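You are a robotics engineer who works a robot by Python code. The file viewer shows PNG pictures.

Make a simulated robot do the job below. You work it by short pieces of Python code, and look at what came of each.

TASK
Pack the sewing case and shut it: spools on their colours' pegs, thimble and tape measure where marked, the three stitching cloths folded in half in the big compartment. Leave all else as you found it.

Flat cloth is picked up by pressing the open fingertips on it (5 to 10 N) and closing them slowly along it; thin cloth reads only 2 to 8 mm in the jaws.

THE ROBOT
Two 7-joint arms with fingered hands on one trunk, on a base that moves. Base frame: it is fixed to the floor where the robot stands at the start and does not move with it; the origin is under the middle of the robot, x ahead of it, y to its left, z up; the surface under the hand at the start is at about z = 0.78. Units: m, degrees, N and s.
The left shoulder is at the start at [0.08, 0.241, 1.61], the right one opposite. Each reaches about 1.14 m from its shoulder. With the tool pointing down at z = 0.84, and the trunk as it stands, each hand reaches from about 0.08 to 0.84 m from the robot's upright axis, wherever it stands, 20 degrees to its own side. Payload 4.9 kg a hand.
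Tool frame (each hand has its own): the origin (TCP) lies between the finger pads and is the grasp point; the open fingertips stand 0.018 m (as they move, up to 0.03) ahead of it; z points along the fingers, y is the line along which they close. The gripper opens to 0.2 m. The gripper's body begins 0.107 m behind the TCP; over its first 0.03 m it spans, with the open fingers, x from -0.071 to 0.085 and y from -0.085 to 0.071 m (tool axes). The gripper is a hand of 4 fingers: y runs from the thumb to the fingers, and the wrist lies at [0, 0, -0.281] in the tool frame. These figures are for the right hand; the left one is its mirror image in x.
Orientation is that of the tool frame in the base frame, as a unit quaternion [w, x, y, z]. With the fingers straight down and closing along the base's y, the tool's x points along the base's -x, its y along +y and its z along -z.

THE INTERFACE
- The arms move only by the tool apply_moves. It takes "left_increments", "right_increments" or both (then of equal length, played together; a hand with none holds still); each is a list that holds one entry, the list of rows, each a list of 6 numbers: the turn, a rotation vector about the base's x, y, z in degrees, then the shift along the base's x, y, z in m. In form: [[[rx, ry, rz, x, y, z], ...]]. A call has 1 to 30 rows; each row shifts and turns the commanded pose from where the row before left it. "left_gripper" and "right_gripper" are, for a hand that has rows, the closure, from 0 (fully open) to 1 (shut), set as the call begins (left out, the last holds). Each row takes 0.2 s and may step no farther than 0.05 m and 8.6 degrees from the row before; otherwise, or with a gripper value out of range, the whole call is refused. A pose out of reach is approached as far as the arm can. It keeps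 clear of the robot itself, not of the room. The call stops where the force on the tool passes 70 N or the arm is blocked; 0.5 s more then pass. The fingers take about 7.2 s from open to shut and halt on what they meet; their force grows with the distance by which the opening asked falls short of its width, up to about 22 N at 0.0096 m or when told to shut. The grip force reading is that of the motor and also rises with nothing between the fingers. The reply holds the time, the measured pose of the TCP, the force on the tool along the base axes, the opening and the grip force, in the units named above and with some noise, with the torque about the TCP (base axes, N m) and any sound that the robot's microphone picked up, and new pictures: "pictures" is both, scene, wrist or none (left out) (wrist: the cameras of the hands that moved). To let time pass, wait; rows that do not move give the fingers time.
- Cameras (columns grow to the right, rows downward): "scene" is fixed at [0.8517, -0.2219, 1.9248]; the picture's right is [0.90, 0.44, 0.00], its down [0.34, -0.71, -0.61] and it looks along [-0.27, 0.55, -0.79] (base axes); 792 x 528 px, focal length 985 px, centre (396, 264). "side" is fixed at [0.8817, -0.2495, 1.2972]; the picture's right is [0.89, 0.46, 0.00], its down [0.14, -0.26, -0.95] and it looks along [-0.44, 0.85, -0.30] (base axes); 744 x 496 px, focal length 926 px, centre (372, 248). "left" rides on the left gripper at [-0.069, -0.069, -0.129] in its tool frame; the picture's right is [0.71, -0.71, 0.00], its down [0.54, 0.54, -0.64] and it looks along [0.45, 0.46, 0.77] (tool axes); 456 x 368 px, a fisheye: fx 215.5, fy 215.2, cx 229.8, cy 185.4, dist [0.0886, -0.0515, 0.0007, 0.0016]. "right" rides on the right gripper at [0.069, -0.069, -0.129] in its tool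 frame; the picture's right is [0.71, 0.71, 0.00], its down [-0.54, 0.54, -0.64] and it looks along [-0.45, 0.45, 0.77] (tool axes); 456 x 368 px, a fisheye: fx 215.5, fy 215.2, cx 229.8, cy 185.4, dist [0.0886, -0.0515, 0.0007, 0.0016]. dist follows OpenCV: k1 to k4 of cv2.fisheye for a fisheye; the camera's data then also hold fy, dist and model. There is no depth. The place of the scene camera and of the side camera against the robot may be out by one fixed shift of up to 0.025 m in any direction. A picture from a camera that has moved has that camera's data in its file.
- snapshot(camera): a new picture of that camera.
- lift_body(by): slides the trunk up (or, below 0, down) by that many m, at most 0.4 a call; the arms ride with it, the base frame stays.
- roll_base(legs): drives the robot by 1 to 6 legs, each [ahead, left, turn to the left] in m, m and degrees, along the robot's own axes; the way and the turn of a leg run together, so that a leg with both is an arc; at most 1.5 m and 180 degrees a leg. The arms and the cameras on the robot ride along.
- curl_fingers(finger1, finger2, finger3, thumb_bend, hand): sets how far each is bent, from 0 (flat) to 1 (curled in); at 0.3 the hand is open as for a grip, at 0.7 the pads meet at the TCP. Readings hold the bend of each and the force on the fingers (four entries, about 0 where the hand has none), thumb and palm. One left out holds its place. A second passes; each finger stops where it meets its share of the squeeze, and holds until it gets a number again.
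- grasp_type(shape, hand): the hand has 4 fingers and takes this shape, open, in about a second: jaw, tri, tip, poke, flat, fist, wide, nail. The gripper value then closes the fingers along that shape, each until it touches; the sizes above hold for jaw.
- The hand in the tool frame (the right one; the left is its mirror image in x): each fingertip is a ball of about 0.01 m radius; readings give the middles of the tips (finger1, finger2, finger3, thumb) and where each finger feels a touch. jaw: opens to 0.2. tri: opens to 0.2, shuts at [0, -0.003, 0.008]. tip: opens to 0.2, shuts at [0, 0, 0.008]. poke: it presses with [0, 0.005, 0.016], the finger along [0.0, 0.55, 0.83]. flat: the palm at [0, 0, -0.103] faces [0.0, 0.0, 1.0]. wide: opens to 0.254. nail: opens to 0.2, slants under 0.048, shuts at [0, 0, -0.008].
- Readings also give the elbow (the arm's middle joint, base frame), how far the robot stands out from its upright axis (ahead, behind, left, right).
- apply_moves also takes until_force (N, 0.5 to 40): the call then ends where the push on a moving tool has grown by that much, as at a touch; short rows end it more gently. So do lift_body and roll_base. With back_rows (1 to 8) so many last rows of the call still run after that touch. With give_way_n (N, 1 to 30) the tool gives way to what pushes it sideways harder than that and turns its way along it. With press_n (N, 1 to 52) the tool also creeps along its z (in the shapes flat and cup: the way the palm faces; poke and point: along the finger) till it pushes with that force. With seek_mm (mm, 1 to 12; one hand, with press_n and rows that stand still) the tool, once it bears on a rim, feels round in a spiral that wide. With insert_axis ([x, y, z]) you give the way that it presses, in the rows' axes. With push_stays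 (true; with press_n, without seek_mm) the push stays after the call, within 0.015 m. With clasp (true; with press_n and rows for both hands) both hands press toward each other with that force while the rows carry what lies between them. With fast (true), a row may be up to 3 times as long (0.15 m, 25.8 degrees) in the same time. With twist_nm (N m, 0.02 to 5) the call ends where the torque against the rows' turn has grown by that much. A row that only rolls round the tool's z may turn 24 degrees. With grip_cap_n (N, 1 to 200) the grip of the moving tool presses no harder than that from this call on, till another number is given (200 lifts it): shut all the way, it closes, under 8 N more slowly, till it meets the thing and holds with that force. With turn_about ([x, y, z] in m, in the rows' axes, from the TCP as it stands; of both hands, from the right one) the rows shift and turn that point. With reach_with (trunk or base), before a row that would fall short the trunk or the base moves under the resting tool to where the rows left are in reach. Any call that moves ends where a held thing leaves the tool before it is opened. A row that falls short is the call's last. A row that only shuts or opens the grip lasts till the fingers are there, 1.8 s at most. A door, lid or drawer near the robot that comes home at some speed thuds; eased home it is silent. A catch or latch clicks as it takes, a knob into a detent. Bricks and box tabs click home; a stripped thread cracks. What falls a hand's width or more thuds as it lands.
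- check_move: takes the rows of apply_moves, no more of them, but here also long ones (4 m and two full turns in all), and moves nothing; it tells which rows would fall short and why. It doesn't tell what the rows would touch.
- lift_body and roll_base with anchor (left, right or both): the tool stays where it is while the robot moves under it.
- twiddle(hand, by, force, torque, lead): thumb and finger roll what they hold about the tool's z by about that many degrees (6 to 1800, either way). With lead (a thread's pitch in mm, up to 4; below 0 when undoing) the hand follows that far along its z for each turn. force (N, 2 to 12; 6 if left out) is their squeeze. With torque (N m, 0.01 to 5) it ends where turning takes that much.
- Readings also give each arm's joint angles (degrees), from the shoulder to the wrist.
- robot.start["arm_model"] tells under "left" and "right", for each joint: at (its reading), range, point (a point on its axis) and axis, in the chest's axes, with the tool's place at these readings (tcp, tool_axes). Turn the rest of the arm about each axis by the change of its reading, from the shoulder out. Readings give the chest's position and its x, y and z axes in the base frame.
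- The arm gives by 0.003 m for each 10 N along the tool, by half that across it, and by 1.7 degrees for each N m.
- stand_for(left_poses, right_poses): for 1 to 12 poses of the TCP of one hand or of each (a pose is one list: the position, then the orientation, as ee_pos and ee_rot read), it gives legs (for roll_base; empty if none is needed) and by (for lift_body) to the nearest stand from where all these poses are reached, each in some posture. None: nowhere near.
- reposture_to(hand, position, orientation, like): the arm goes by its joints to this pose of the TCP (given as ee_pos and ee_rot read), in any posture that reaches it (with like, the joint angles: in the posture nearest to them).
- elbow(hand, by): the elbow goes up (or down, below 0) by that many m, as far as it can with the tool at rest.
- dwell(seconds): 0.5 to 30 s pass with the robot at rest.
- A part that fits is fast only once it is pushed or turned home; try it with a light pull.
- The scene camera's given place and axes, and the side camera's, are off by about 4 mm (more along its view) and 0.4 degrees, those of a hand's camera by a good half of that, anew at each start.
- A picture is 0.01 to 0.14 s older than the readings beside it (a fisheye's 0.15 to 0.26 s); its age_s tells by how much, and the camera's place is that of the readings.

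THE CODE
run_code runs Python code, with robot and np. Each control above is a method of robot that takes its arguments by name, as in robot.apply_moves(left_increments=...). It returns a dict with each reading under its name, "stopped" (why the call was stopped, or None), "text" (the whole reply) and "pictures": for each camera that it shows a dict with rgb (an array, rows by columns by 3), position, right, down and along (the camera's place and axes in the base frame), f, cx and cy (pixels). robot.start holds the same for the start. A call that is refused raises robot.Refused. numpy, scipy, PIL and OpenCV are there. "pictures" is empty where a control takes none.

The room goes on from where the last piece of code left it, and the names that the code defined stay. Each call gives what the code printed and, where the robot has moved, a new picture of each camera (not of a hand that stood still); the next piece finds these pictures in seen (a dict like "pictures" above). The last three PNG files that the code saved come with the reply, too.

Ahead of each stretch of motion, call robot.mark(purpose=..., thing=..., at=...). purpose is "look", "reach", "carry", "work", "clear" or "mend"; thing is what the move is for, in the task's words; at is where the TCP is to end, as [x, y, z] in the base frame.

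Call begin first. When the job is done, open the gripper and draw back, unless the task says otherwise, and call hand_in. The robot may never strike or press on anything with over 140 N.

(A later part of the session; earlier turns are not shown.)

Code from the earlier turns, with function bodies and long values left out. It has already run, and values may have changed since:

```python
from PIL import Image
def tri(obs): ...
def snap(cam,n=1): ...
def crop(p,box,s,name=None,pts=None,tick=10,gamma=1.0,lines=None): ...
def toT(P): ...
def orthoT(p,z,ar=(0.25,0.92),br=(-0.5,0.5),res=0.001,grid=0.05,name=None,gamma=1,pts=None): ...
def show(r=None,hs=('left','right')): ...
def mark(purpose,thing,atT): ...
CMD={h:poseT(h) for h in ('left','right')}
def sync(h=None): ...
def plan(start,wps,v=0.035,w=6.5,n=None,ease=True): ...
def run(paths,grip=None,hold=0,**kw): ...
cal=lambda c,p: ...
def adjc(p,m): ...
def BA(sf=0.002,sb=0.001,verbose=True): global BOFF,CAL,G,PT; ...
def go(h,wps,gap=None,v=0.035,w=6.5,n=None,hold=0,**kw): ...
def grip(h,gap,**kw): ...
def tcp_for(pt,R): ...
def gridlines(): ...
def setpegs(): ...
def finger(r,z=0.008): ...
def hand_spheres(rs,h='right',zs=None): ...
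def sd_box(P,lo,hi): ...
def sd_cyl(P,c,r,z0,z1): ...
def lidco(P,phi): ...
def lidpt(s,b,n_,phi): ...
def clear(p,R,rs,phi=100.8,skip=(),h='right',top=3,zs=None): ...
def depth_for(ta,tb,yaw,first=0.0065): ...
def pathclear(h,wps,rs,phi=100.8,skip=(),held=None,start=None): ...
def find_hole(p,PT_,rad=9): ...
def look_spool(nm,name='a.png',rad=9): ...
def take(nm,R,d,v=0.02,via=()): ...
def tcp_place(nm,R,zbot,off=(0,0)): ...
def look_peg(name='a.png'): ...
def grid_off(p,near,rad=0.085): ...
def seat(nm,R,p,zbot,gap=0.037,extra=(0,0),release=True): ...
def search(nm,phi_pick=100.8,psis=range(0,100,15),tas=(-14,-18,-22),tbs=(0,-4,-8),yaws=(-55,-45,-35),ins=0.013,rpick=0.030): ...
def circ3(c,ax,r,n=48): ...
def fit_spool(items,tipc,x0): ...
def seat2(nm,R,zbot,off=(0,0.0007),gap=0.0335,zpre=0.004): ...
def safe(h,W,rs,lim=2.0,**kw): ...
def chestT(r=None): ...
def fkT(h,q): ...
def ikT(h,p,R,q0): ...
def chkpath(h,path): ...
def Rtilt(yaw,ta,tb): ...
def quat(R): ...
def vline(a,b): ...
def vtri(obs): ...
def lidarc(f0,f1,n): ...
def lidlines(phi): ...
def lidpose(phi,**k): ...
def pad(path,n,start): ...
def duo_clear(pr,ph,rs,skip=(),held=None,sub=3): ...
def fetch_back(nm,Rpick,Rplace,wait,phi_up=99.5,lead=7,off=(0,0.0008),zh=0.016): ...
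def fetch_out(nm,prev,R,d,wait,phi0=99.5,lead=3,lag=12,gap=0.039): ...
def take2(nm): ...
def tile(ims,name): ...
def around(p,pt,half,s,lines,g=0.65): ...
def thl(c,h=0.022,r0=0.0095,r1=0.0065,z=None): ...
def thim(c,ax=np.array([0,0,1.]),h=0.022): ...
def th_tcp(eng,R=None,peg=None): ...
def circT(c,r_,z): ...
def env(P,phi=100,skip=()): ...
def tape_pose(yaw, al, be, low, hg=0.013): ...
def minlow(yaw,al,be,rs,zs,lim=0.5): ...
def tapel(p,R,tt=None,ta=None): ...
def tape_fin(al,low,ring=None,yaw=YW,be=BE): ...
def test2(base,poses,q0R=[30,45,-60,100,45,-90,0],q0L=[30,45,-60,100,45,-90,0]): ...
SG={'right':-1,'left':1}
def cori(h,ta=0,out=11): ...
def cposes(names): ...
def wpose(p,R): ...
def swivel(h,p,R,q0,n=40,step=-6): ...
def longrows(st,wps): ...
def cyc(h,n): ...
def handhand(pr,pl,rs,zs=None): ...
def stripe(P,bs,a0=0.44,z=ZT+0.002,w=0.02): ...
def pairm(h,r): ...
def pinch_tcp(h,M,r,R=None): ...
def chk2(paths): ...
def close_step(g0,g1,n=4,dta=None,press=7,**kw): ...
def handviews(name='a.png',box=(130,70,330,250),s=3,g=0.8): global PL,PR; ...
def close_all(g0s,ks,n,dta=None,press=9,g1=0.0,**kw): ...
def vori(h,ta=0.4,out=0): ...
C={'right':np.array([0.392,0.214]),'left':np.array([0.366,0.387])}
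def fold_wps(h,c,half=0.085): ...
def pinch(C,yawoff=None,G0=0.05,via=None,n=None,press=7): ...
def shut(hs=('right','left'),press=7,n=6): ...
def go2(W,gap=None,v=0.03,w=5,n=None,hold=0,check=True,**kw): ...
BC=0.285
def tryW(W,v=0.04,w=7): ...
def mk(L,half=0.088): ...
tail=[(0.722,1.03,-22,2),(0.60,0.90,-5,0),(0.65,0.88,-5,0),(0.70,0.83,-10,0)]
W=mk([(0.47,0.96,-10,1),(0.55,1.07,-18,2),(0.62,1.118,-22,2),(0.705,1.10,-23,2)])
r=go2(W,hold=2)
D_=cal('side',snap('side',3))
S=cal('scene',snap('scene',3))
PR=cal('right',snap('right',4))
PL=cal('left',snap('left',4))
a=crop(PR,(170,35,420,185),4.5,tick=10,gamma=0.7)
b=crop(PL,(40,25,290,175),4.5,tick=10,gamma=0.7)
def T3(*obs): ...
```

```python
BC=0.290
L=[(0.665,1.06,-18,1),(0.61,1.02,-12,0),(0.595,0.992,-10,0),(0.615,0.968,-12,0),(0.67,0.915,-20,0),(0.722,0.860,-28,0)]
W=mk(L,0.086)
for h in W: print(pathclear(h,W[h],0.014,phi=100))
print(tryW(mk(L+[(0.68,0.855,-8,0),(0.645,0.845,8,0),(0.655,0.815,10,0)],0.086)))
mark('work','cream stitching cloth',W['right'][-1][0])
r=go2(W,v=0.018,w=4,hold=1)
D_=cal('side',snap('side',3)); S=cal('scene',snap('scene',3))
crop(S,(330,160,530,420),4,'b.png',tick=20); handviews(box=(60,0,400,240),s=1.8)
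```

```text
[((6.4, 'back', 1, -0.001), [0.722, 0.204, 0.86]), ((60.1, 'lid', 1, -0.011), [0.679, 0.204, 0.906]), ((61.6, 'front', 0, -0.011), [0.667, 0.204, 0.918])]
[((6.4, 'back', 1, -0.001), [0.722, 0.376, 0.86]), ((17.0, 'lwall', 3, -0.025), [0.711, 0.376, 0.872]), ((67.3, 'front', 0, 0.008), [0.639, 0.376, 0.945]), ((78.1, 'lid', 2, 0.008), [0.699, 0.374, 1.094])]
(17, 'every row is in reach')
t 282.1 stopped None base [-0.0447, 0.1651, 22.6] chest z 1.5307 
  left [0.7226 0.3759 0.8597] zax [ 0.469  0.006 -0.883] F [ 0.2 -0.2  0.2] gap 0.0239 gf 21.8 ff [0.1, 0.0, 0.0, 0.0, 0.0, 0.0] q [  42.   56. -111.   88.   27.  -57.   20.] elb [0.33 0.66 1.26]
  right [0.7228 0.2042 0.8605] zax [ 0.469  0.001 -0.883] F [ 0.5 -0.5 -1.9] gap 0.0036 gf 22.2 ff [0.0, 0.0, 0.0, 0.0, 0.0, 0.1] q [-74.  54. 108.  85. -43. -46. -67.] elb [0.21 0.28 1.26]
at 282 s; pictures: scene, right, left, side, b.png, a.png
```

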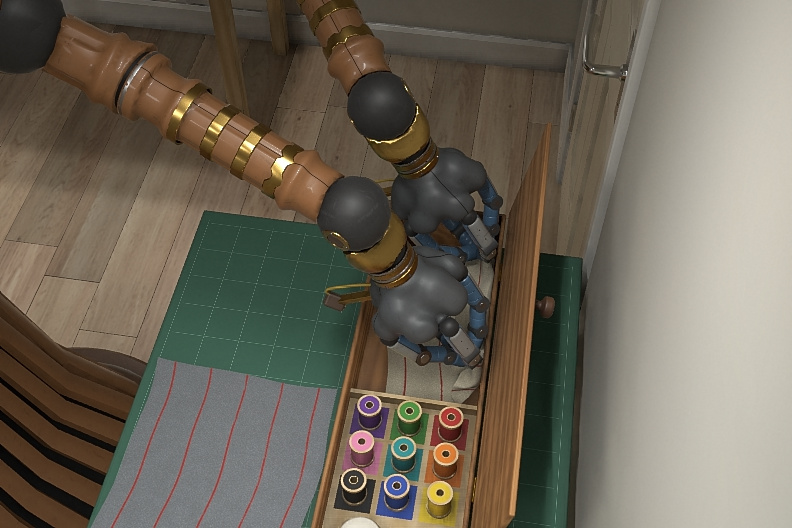

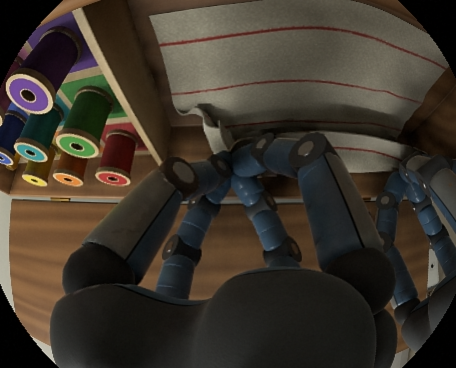

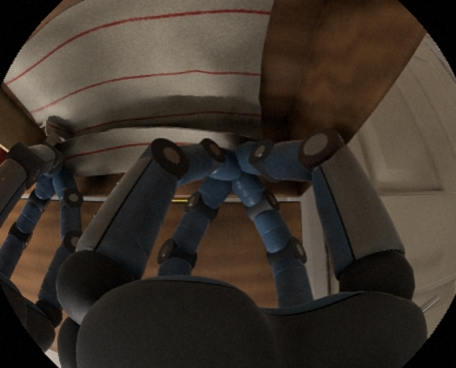

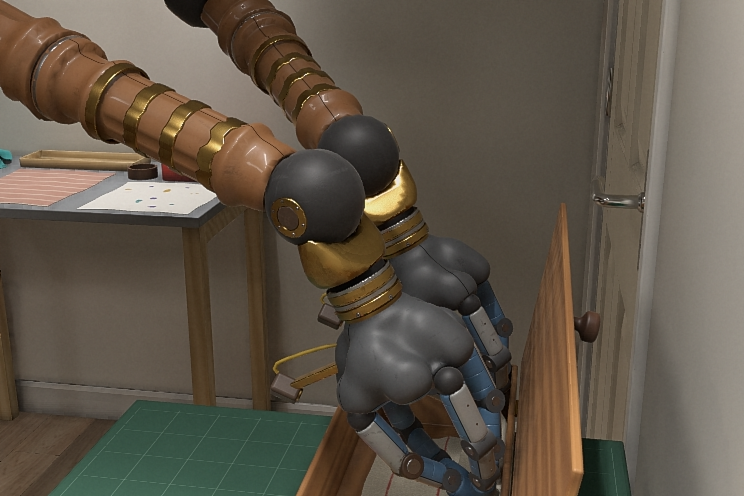

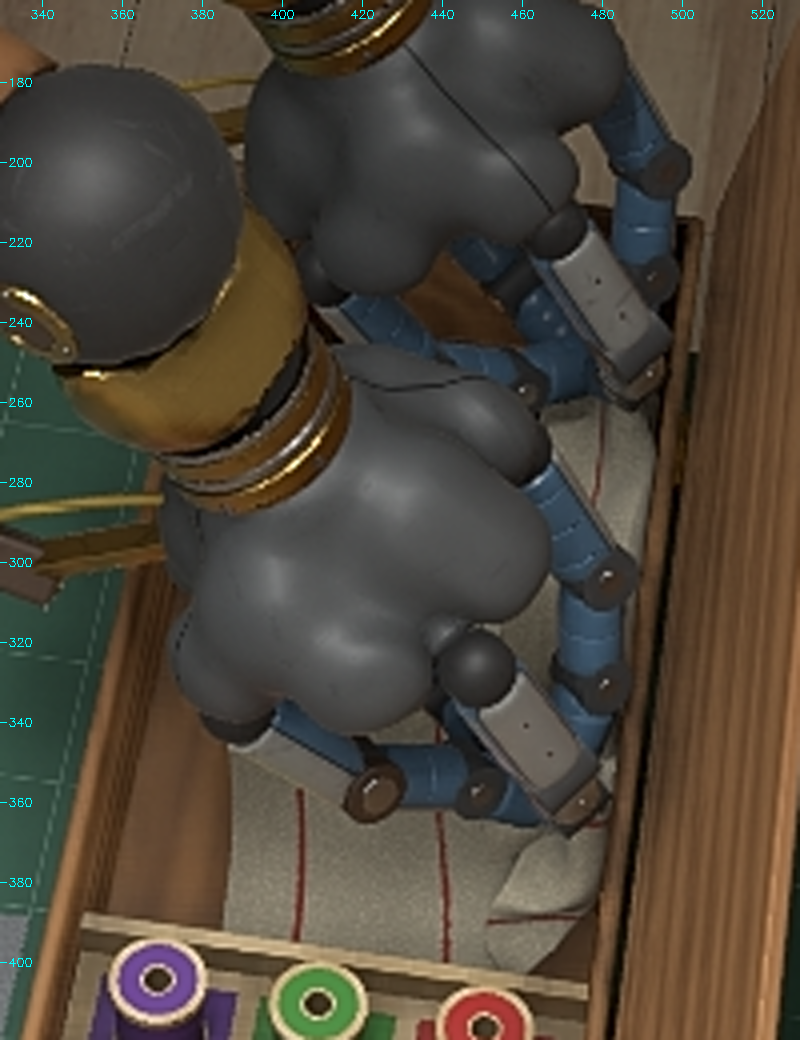

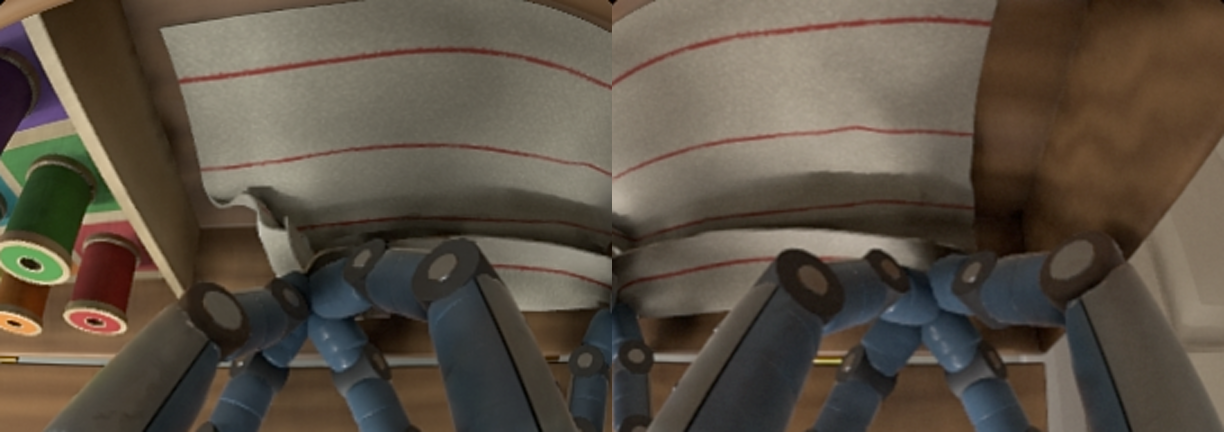

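```python
def comp(z=0.792,name='a.png',cams=None,res=0.0005):
    ims=[orthoT(P,z,(0.57,0.77),(0.12,0.45),res,0.02,gamma=0.7) for P in (cams or (PR,PL,S))]
    Image.fromarray(np.vstack(ims)).save(name)
comp()
```

```text
at 282 s; pictures: a.png
```

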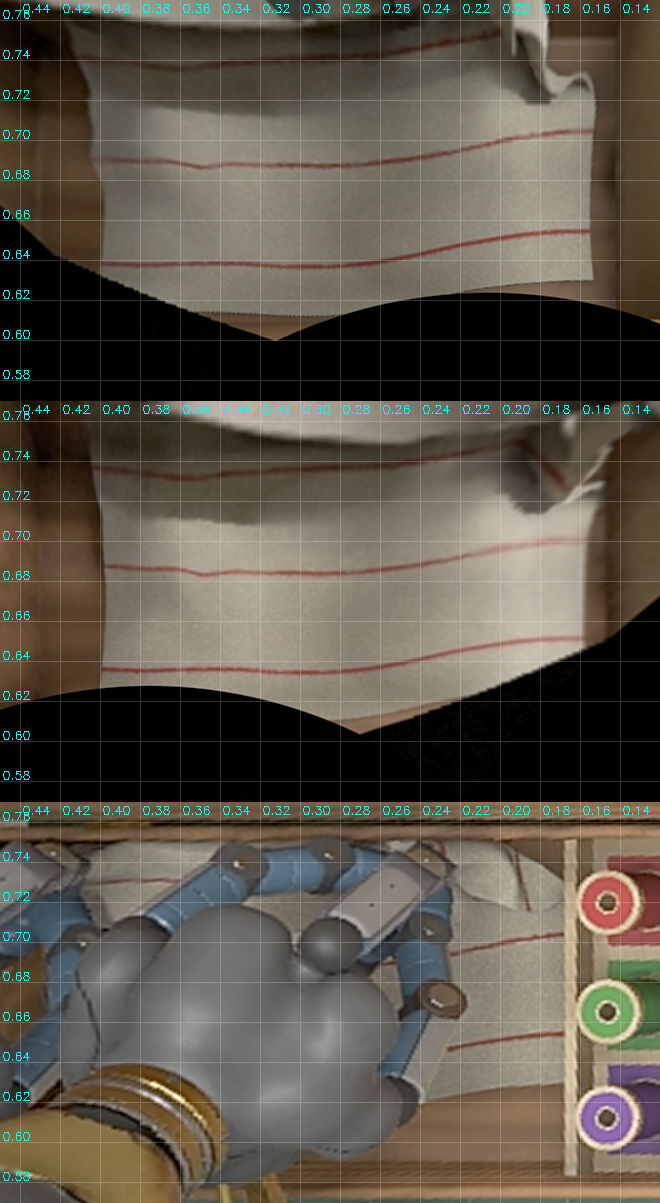

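```python
def mk2(L,bb,da={'right':0,'left':0},out={'right':0,'left':-3}):
    return {h:[(np.array([a+da[h],bb[h],z]),cori(h,ta,out[h])) for a,z,ta in L] for h in ('right','left')}
bb={'right':0.197,'left':0.372}; da={'right':0.008,'left':0}
W=mk2([(0.69,0.858,-10),(0.655,0.848,9)],bb,da,{'right':0,'left':-4})
for h in W: print(pathclear(h,W[h],0.014,phi=100))
r=go2(W,v=0.016,w=5,hold=2)
D_=cal('side',snap('side',3)); S=cal('scene',snap('scene',3))
crop(S,(330,160,530,420),4,'b.png',tick=20); handviews('c.png',box=(60,0,400,280),s=1.8); comp()
```

```text
[((7.5, 'back', 1, -0.001), [0.72, 0.203, 0.86]), ((22.8, 'div', 2, -0.011), [0.663, 0.197, 0.848]), ((26.5, 'lid', 1, -0.046), [0.692, 0.197, 0.857])]
[((8.8, 'back', 1, -0.001), [0.719, 0.375, 0.86]), ((17.3, 'lwall', 3, -0.032), [0.705, 0.373, 0.859])]
t 284.5 stopped None base [-0.0447, 0.1651, 22.6] chest z 1.5293 
  left [0.6546 0.3714 0.8481] zax [-0.154  0.066 -0.986] F [ 1.4  0.1 -0.9] gap 0.0239 gf 21.9 ff [0.0, 0.1, 0.1, 0.0, 0.0, 0.0] q [  27.   59. -102.   69.   67.  -78.   -1.] elb [0.4  0.59 1.29]
  right [0.6628 0.1967 0.8487] zax [-0.151 -0.    -0.989] F [-0.4  1.2 -1.4] gap 0.0034 gf 22.7 ff [0.1, 0.0, 0.1, 0.0, 0.1, 0.0] q [-55.  61. 105.  67. -69. -75. -60.] elb [0.33 0.26 1.3 ]
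at 285 s; pictures: scene, right, left, side, b.png, c.png, a.png
```

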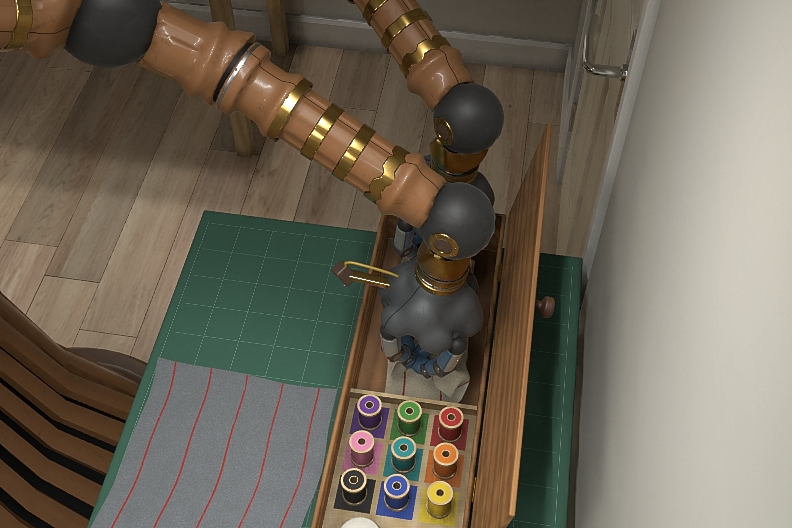

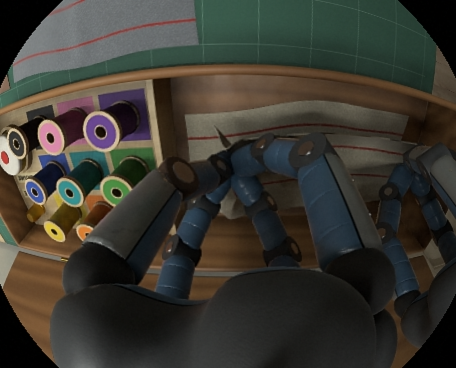

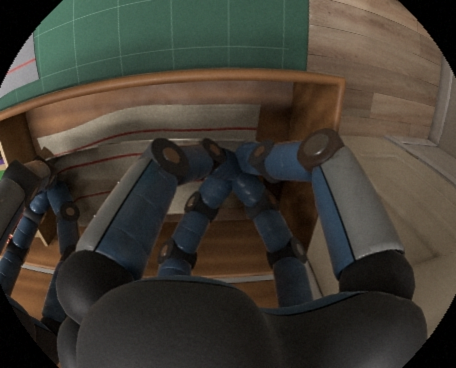

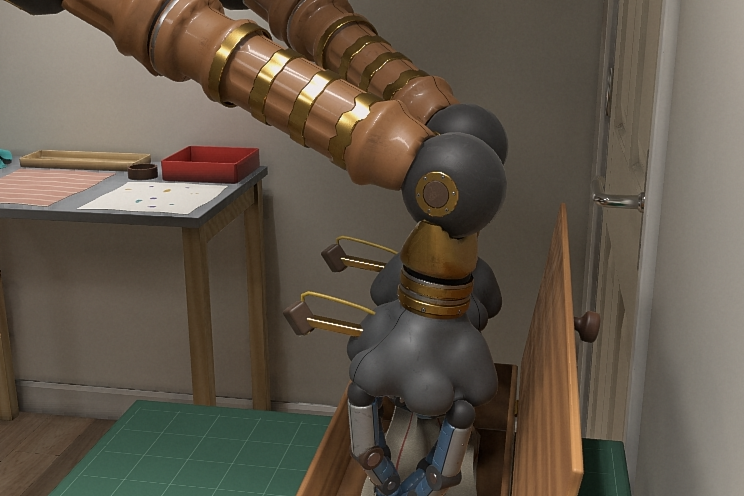

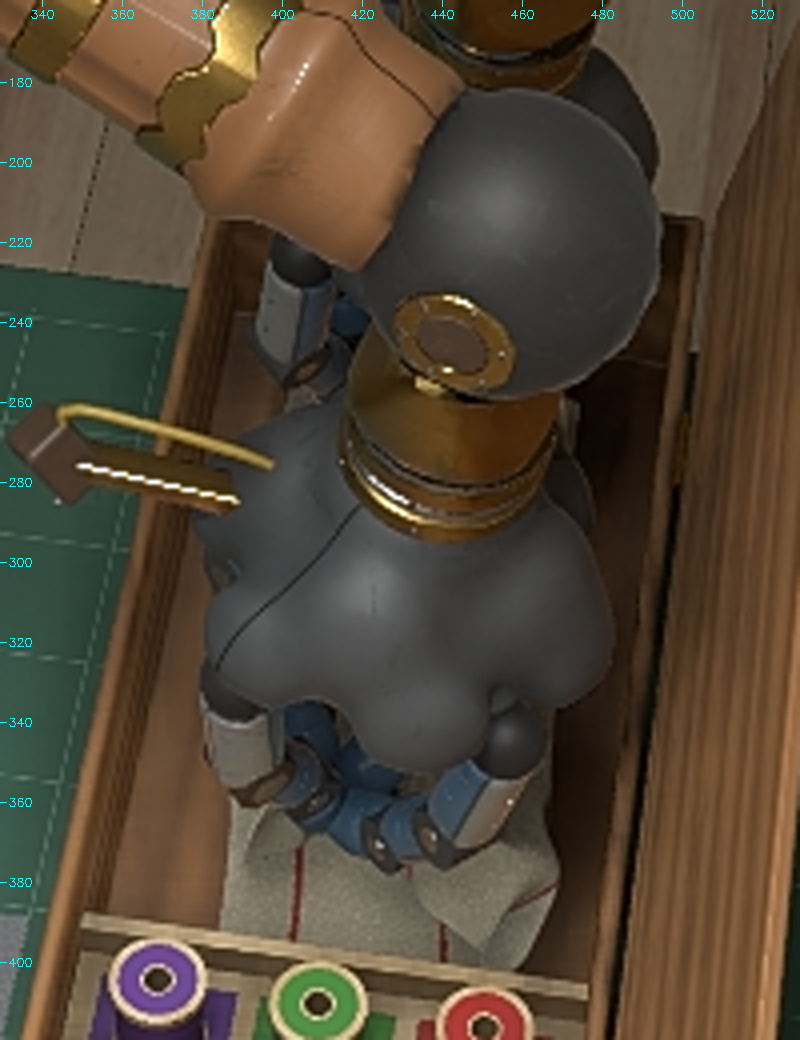

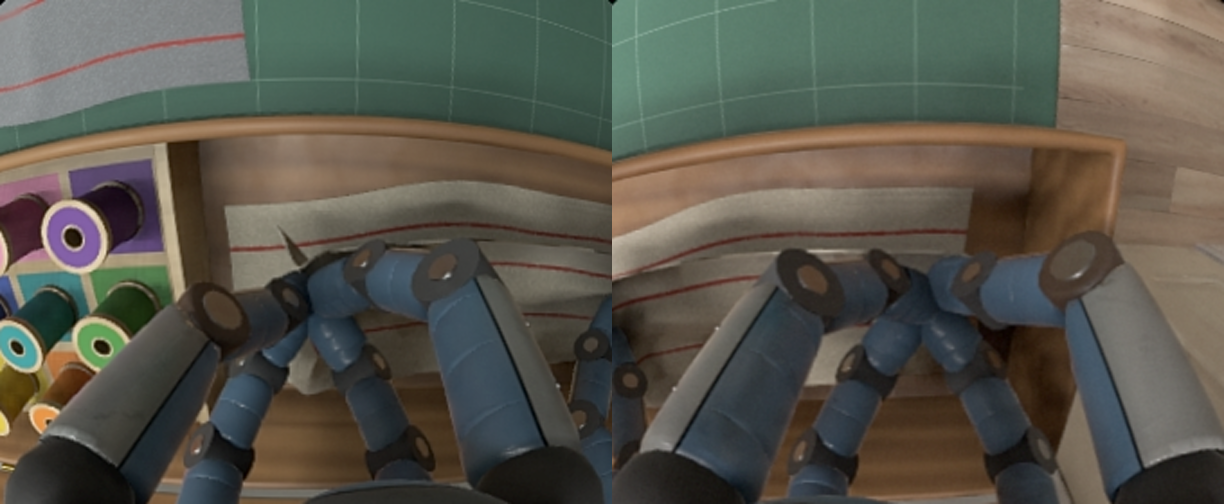

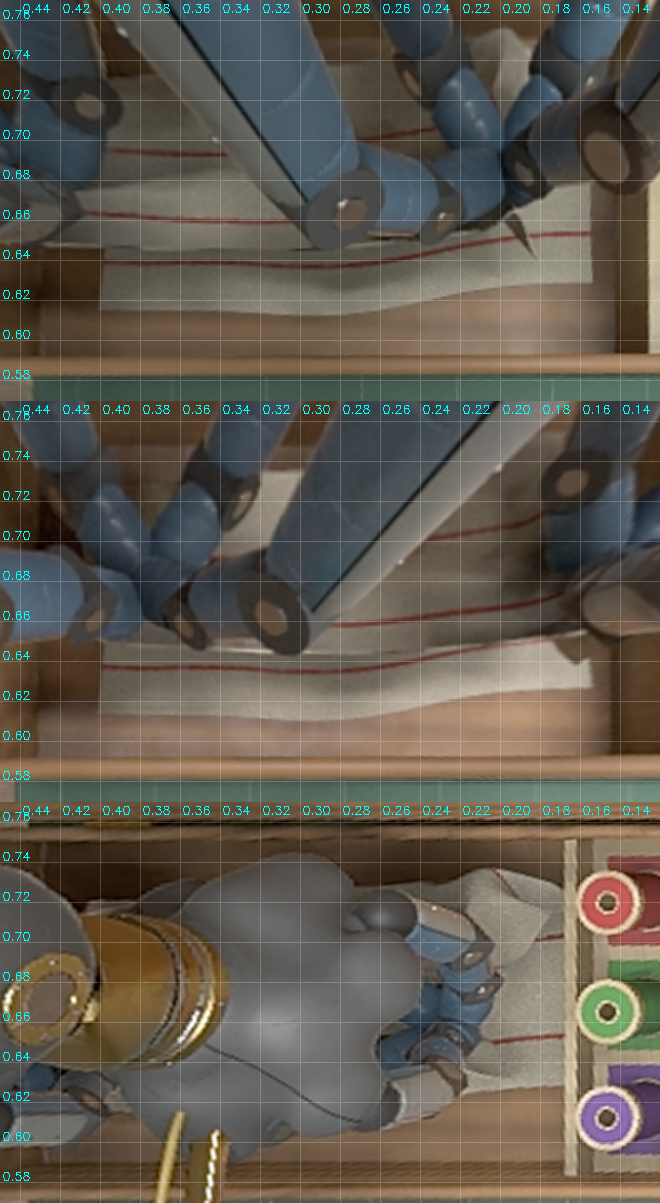

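```python
bb={'right':0.195,'left':0.371}
W=mk2([(0.636,0.849,11),(0.638,0.840,11),(0.652,0.826,10),(0.665,0.812,9)],bb,{'right':0.008,'left':0},{'right':0,'left':-5})
for h in W: print(pathclear(h,W[h],0.02,phi=100))
r=go2(W,v=0.009,w=5,hold=2)
S=cal('scene',snap('scene',3))
crop(S,(330,160,530,420),4,'b.png',tick=20); handviews('c.png',box=(60,0,400,280),s=1.8); comp()
```

```text
[((0.9, 'div', 2, -0.046), [0.673, 0.195, 0.812])]
[((0.2, 'floor', 1, 0.008), [0.665, 0.371, 0.812]), ((5.9, 'lwall', 2, -0.046), [0.655, 0.371, 0.823]), ((7.7, 'front', 0, -0.025), [0.637, 0.371, 0.846])]
t 286.8 stopped None base [-0.0447, 0.1651, 22.6] chest z 1.5305 
  left [0.6654 0.371  0.8122] zax [-0.159  0.085 -0.984] F [-1.2 -0.3  1.2] gap 0.0239 gf 22.4 ff [0.1, 0.0, 0.0, 0.1, 0.0, 0.0] q [  22.   57. -102.   60.   67.  -75.   -5.] elb [0.4  0.56 1.28]
  right [0.6727 0.1953 0.8118] zax [-0.166  0.002 -0.986] F [-0.9  0.9  4.2] gap 0.0034 gf 21.9 ff [0.0, 0.0, 0.0, 0.0, 0.1, 0.0] q [-50.  58. 103.  58. -69. -73. -56.] elb [0.35 0.23 1.29]
at 287 s; pictures: scene, right, left, side, b.png, c.png, a.png
```

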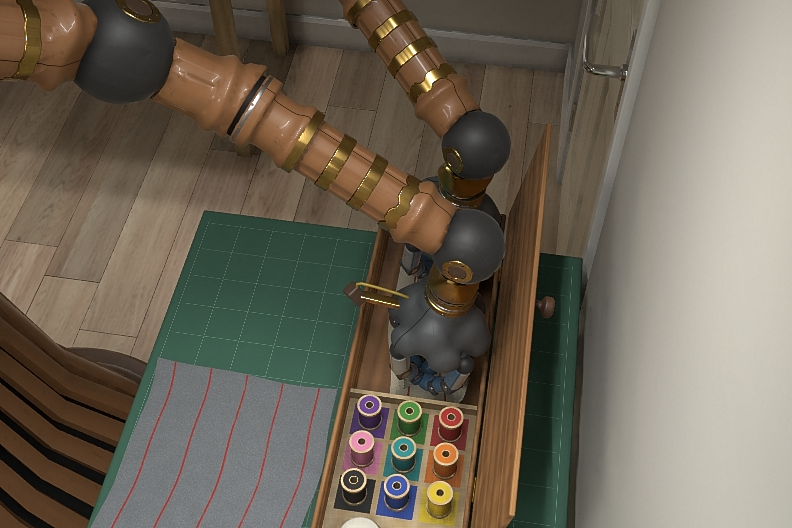

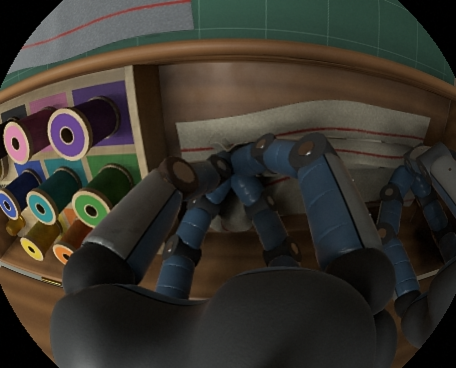

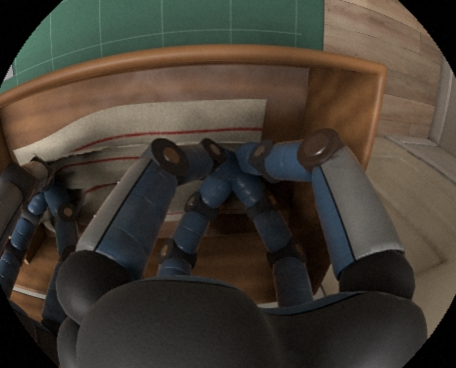

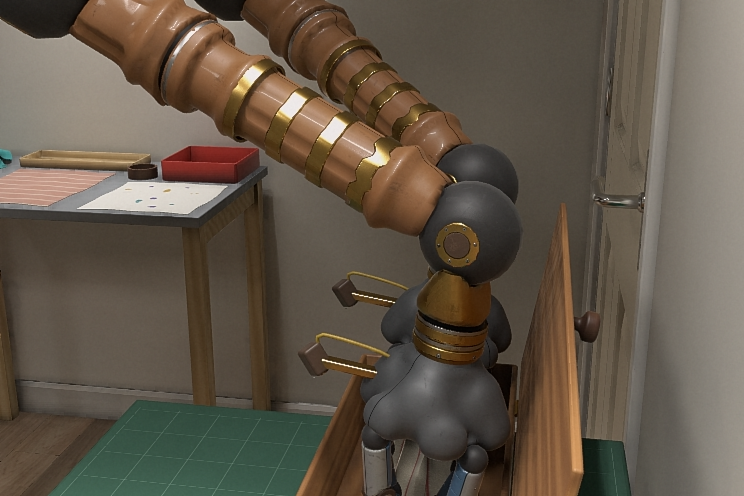

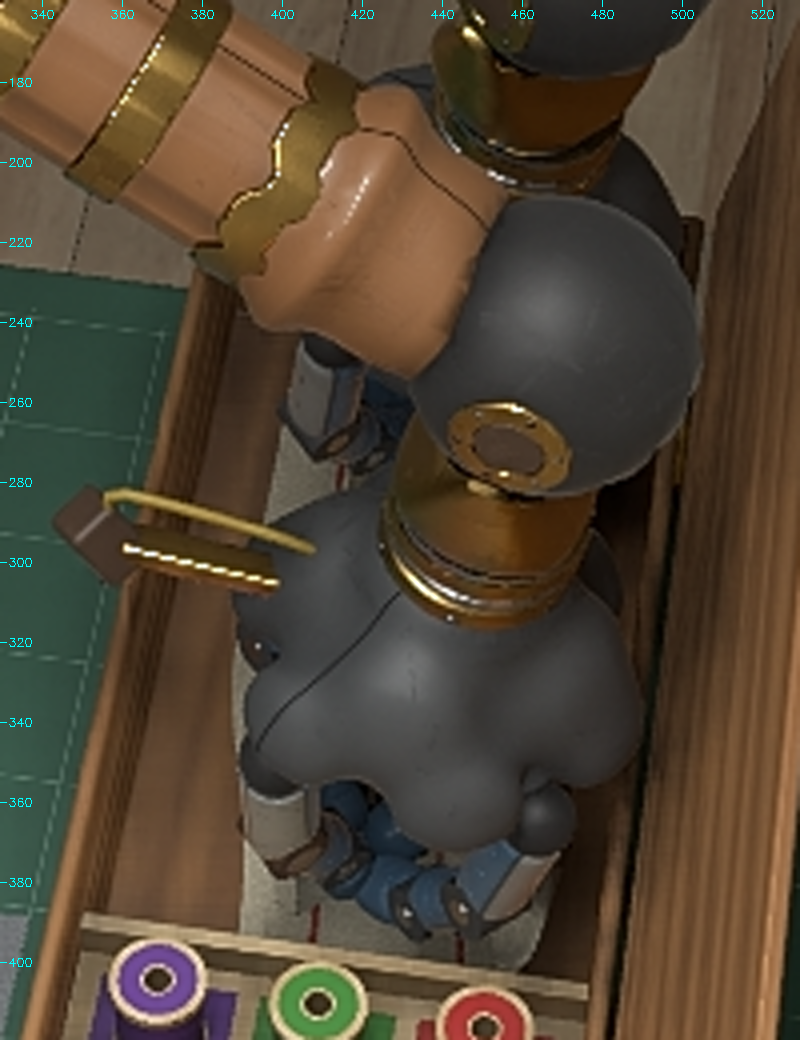

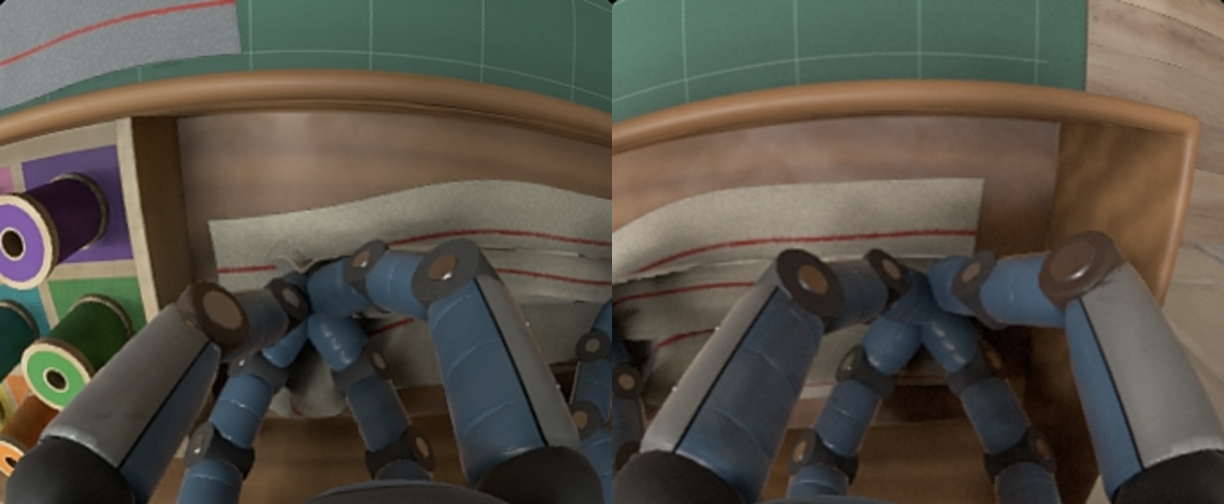

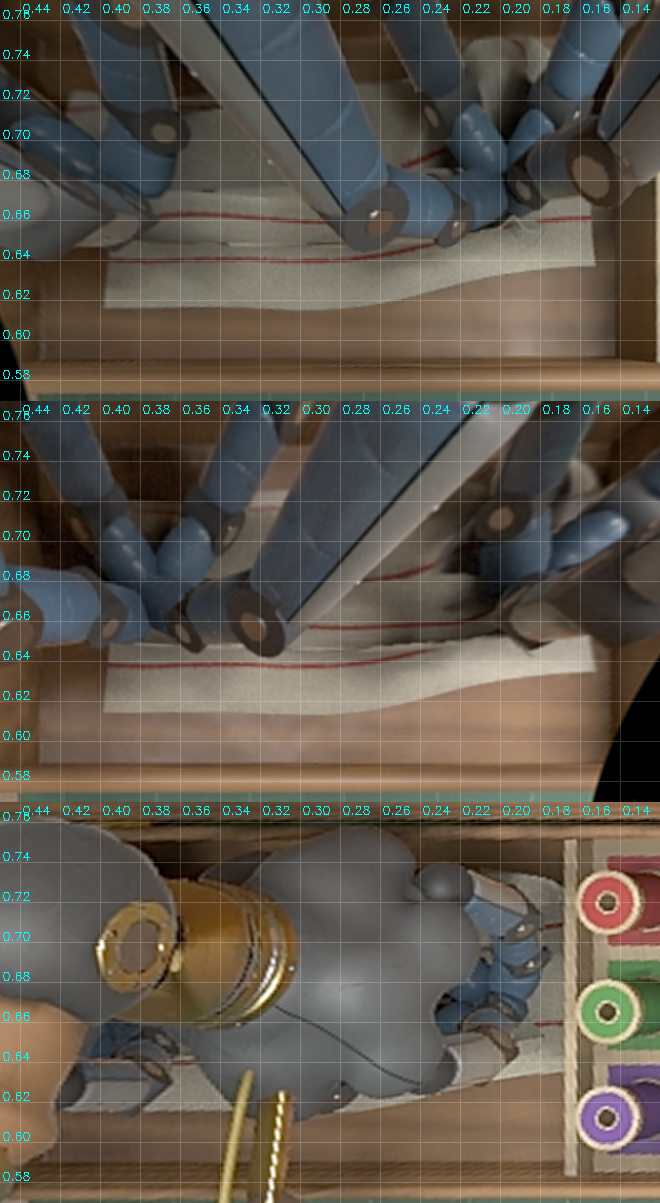

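```python
W={'right':[(np.array([0.668,0.196,0.819]),cori('right',9,-1)),(np.array([0.656,0.197,0.819]),cori('right',9,-2))],
   'left':[(np.array([0.657,0.371,0.818]),cori('left',9,-5)),(np.array([0.646,0.370,0.817]),cori('left',10,-5))]}
for h in W: print(pathclear(h,W[h],0.014,phi=100),clear(*W[h][-1],0.026,100,h=h))
r=go2(W,v=0.007,hold=1)
handviews('c.png',box=(60,0,400,280),s=1.8); comp(cams=(PR,PL))
```

```text
[((8.0, 'floor', 1, 0.008), [0.67, 0.196, 0.818])] [(5.1, 'div', 2, -0.032), (7.1, 'floor', 1, 0.008), (13.3, 'front', 0, -0.046)]
[((6.1, 'floor', 1, 0.008), [0.646, 0.37, 0.817])] [(3.3, 'lwall', 2, -0.046), (3.9, 'floor', 1, 0.008), (3.9, 'front', 0, -0.046)]
t 288.3 stopped None base [-0.0447, 0.1651, 22.6] chest z 1.5299 
  left [0.6464 0.3701 0.8165] zax [-0.172  0.086 -0.981] F [-0.3 -1.  -0.8] gap 0.0239 gf 22.5 ff [0.0, 0.0, 0.1, 0.1, 0.1, 0.0] q [  25.   57. -103.   64.   66.  -77.   -2.] elb [0.39 0.57 1.28]
  right [0.6559 0.1961 0.8184] zax [-0.151 -0.035 -0.988] F [-0.7  0.8 -1.8] gap 0.0034 gf 22.4 ff [0.1, 0.1, 0.1, 0.0, 0.0, 0.1] q [-54.  59. 104.  63. -70. -73. -56.] elb [0.33 0.25 1.29]
at 288 s; pictures: scene, right, left, side, c.png, a.png
```

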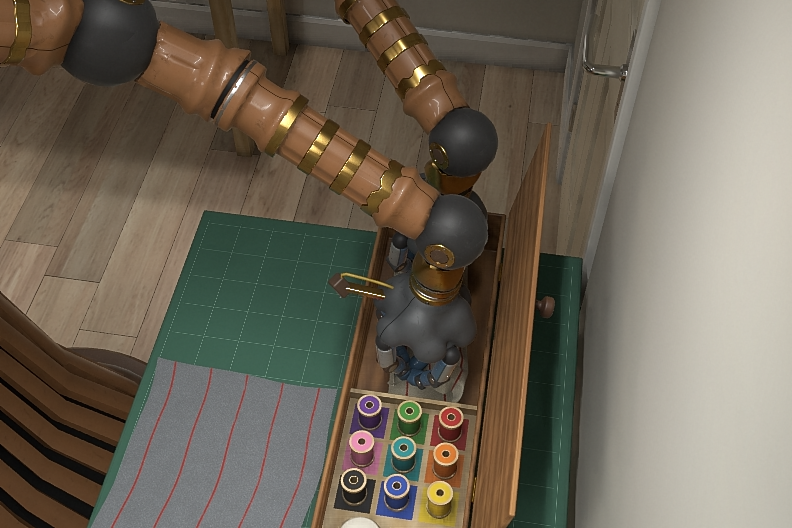

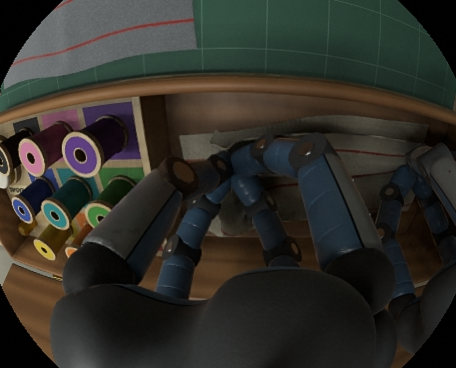

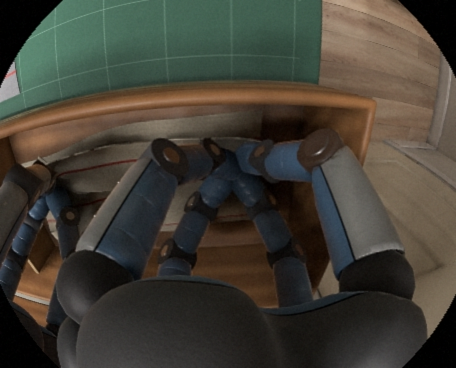

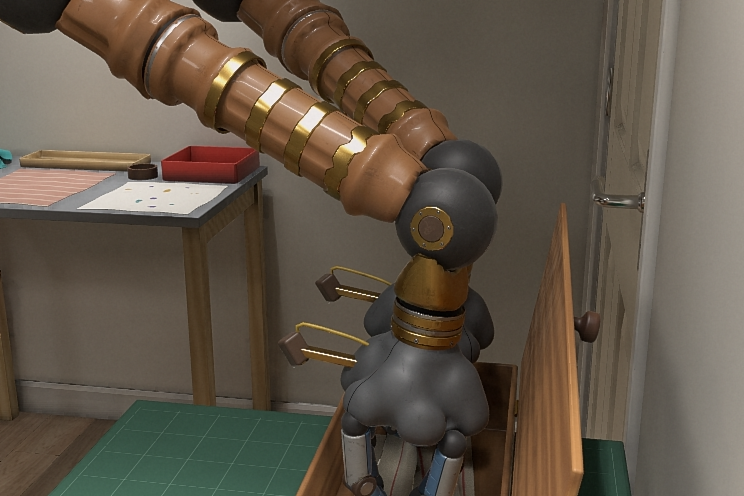

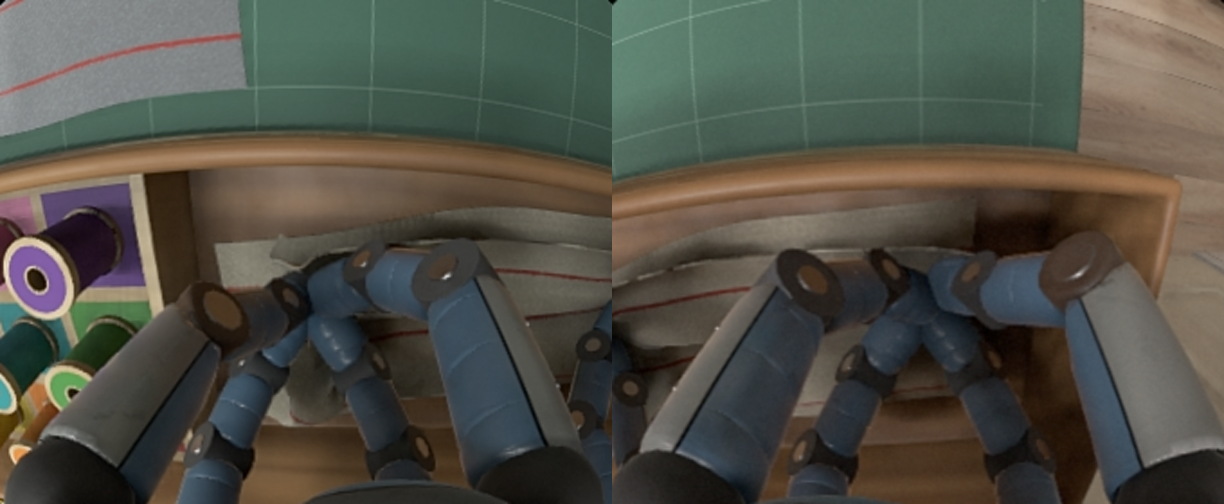

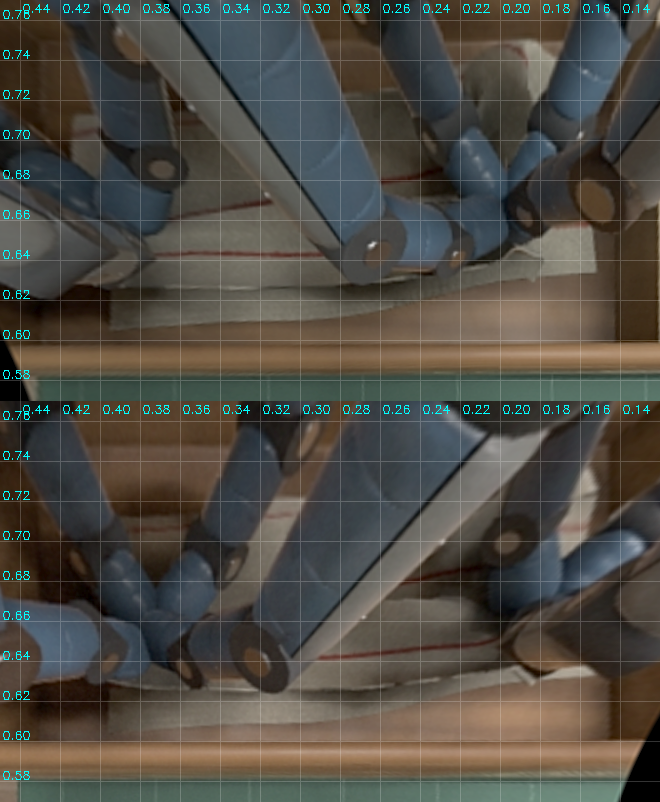

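```python
sync()
mark('clear','cream stitching cloth',CMD['right'][0]+[-0.02,0,0.1])
r=run({h:[CMD[h]]*4 for h in C},{'right':0.03,'left':0.03}); show(r)
W={'right':[(np.array([0.656,0.198,0.86]),cori('right',7,-1)),(np.array([0.645,0.19,0.92]),cori('right',0,0))],
   'left':[(np.array([0.647,0.369,0.86]),cori('left',7,-4)),(np.array([0.64,0.366,0.92]),cori('left',0,0))]}
for h in W: print(pathclear(h,W[h],0.026,phi=100))
if min(r['right_finger_gap'],r['left_finger_gap'])>0.026 and max(r['right_gripper_force'],r['left_gripper_force'])<3:
    r=go2(W,v=0.025,hold=1)
S=cal('scene',snap('scene',3))
crop(S,(330,160,530,420),4,'b.png',tick=20); handviews('c.png',box=(60,0,400,280),s=1.8); comp()
```

```text
t 289.9 stopped None base [-0.0447, 0.1651, 22.6] chest z 1.5299 
  left [0.6463 0.3702 0.8166] zax [-0.174  0.085 -0.981] F [-0.5 -0.8 -0.8] gap 0.0298 gf 0.0 ff [0.1, 0.0, 0.0, 0.0, 0.0, 0.0] q [  25.   57. -103.   64.   66.  -77.   -2.] elb [0.39 0.57 1.28]
  right [0.6559 0.196  0.8185] zax [-0.153 -0.034 -0.988] F [-0.8  0.8 -1.8] gap 0.0294 gf 0.1 ff [0.0, 0.1, 0.0, 0.0, 0.0, 0.0] q [-54.  59. 104.  63. -70. -73. -56.] elb [0.33 0.25 1.29]
[((7.9, 'div', 2, -0.025), [0.656, 0.197, 0.826]), ((24.8, 'front', 0, -0.011), [0.656, 0.198, 0.866])]
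[((3.0, 'lwall', 2, -0.046), [0.647, 0.37, 0.824]), ((14.2, 'front', 0, -0.011), [0.647, 0.369, 0.854])]
t 291.7 stopped None base [-0.0447, 0.1651, 22.6] chest z 1.5291 
  left [0.6399 0.3661 0.9196] zax [ 0.002  0.    -1.   ] F [-1.  -0.4 -0.1] gap 0.0298 gf 0.0 ff [0.0, 0.0, 0.1, 0.0, 0.1, 0.0] q [  38.   62. -104.   90.   61.  -77.    8.] elb [0.37 0.66 1.31]
  right [0.6456 0.1901 0.9199] zax [-0.003  0.002 -1.   ] F [-0.8  0.7  0.8] gap 0.0294 gf 0.0 ff [0.1, 0.0, 0.0, 0.0, 0.0, 0.0] q [-66.  65. 106.  88. -64. -75. -68.] elb [0.26 0.31 1.33]
at 292 s; pictures: scene, right, left, side, b.png, c.png, a.png
```

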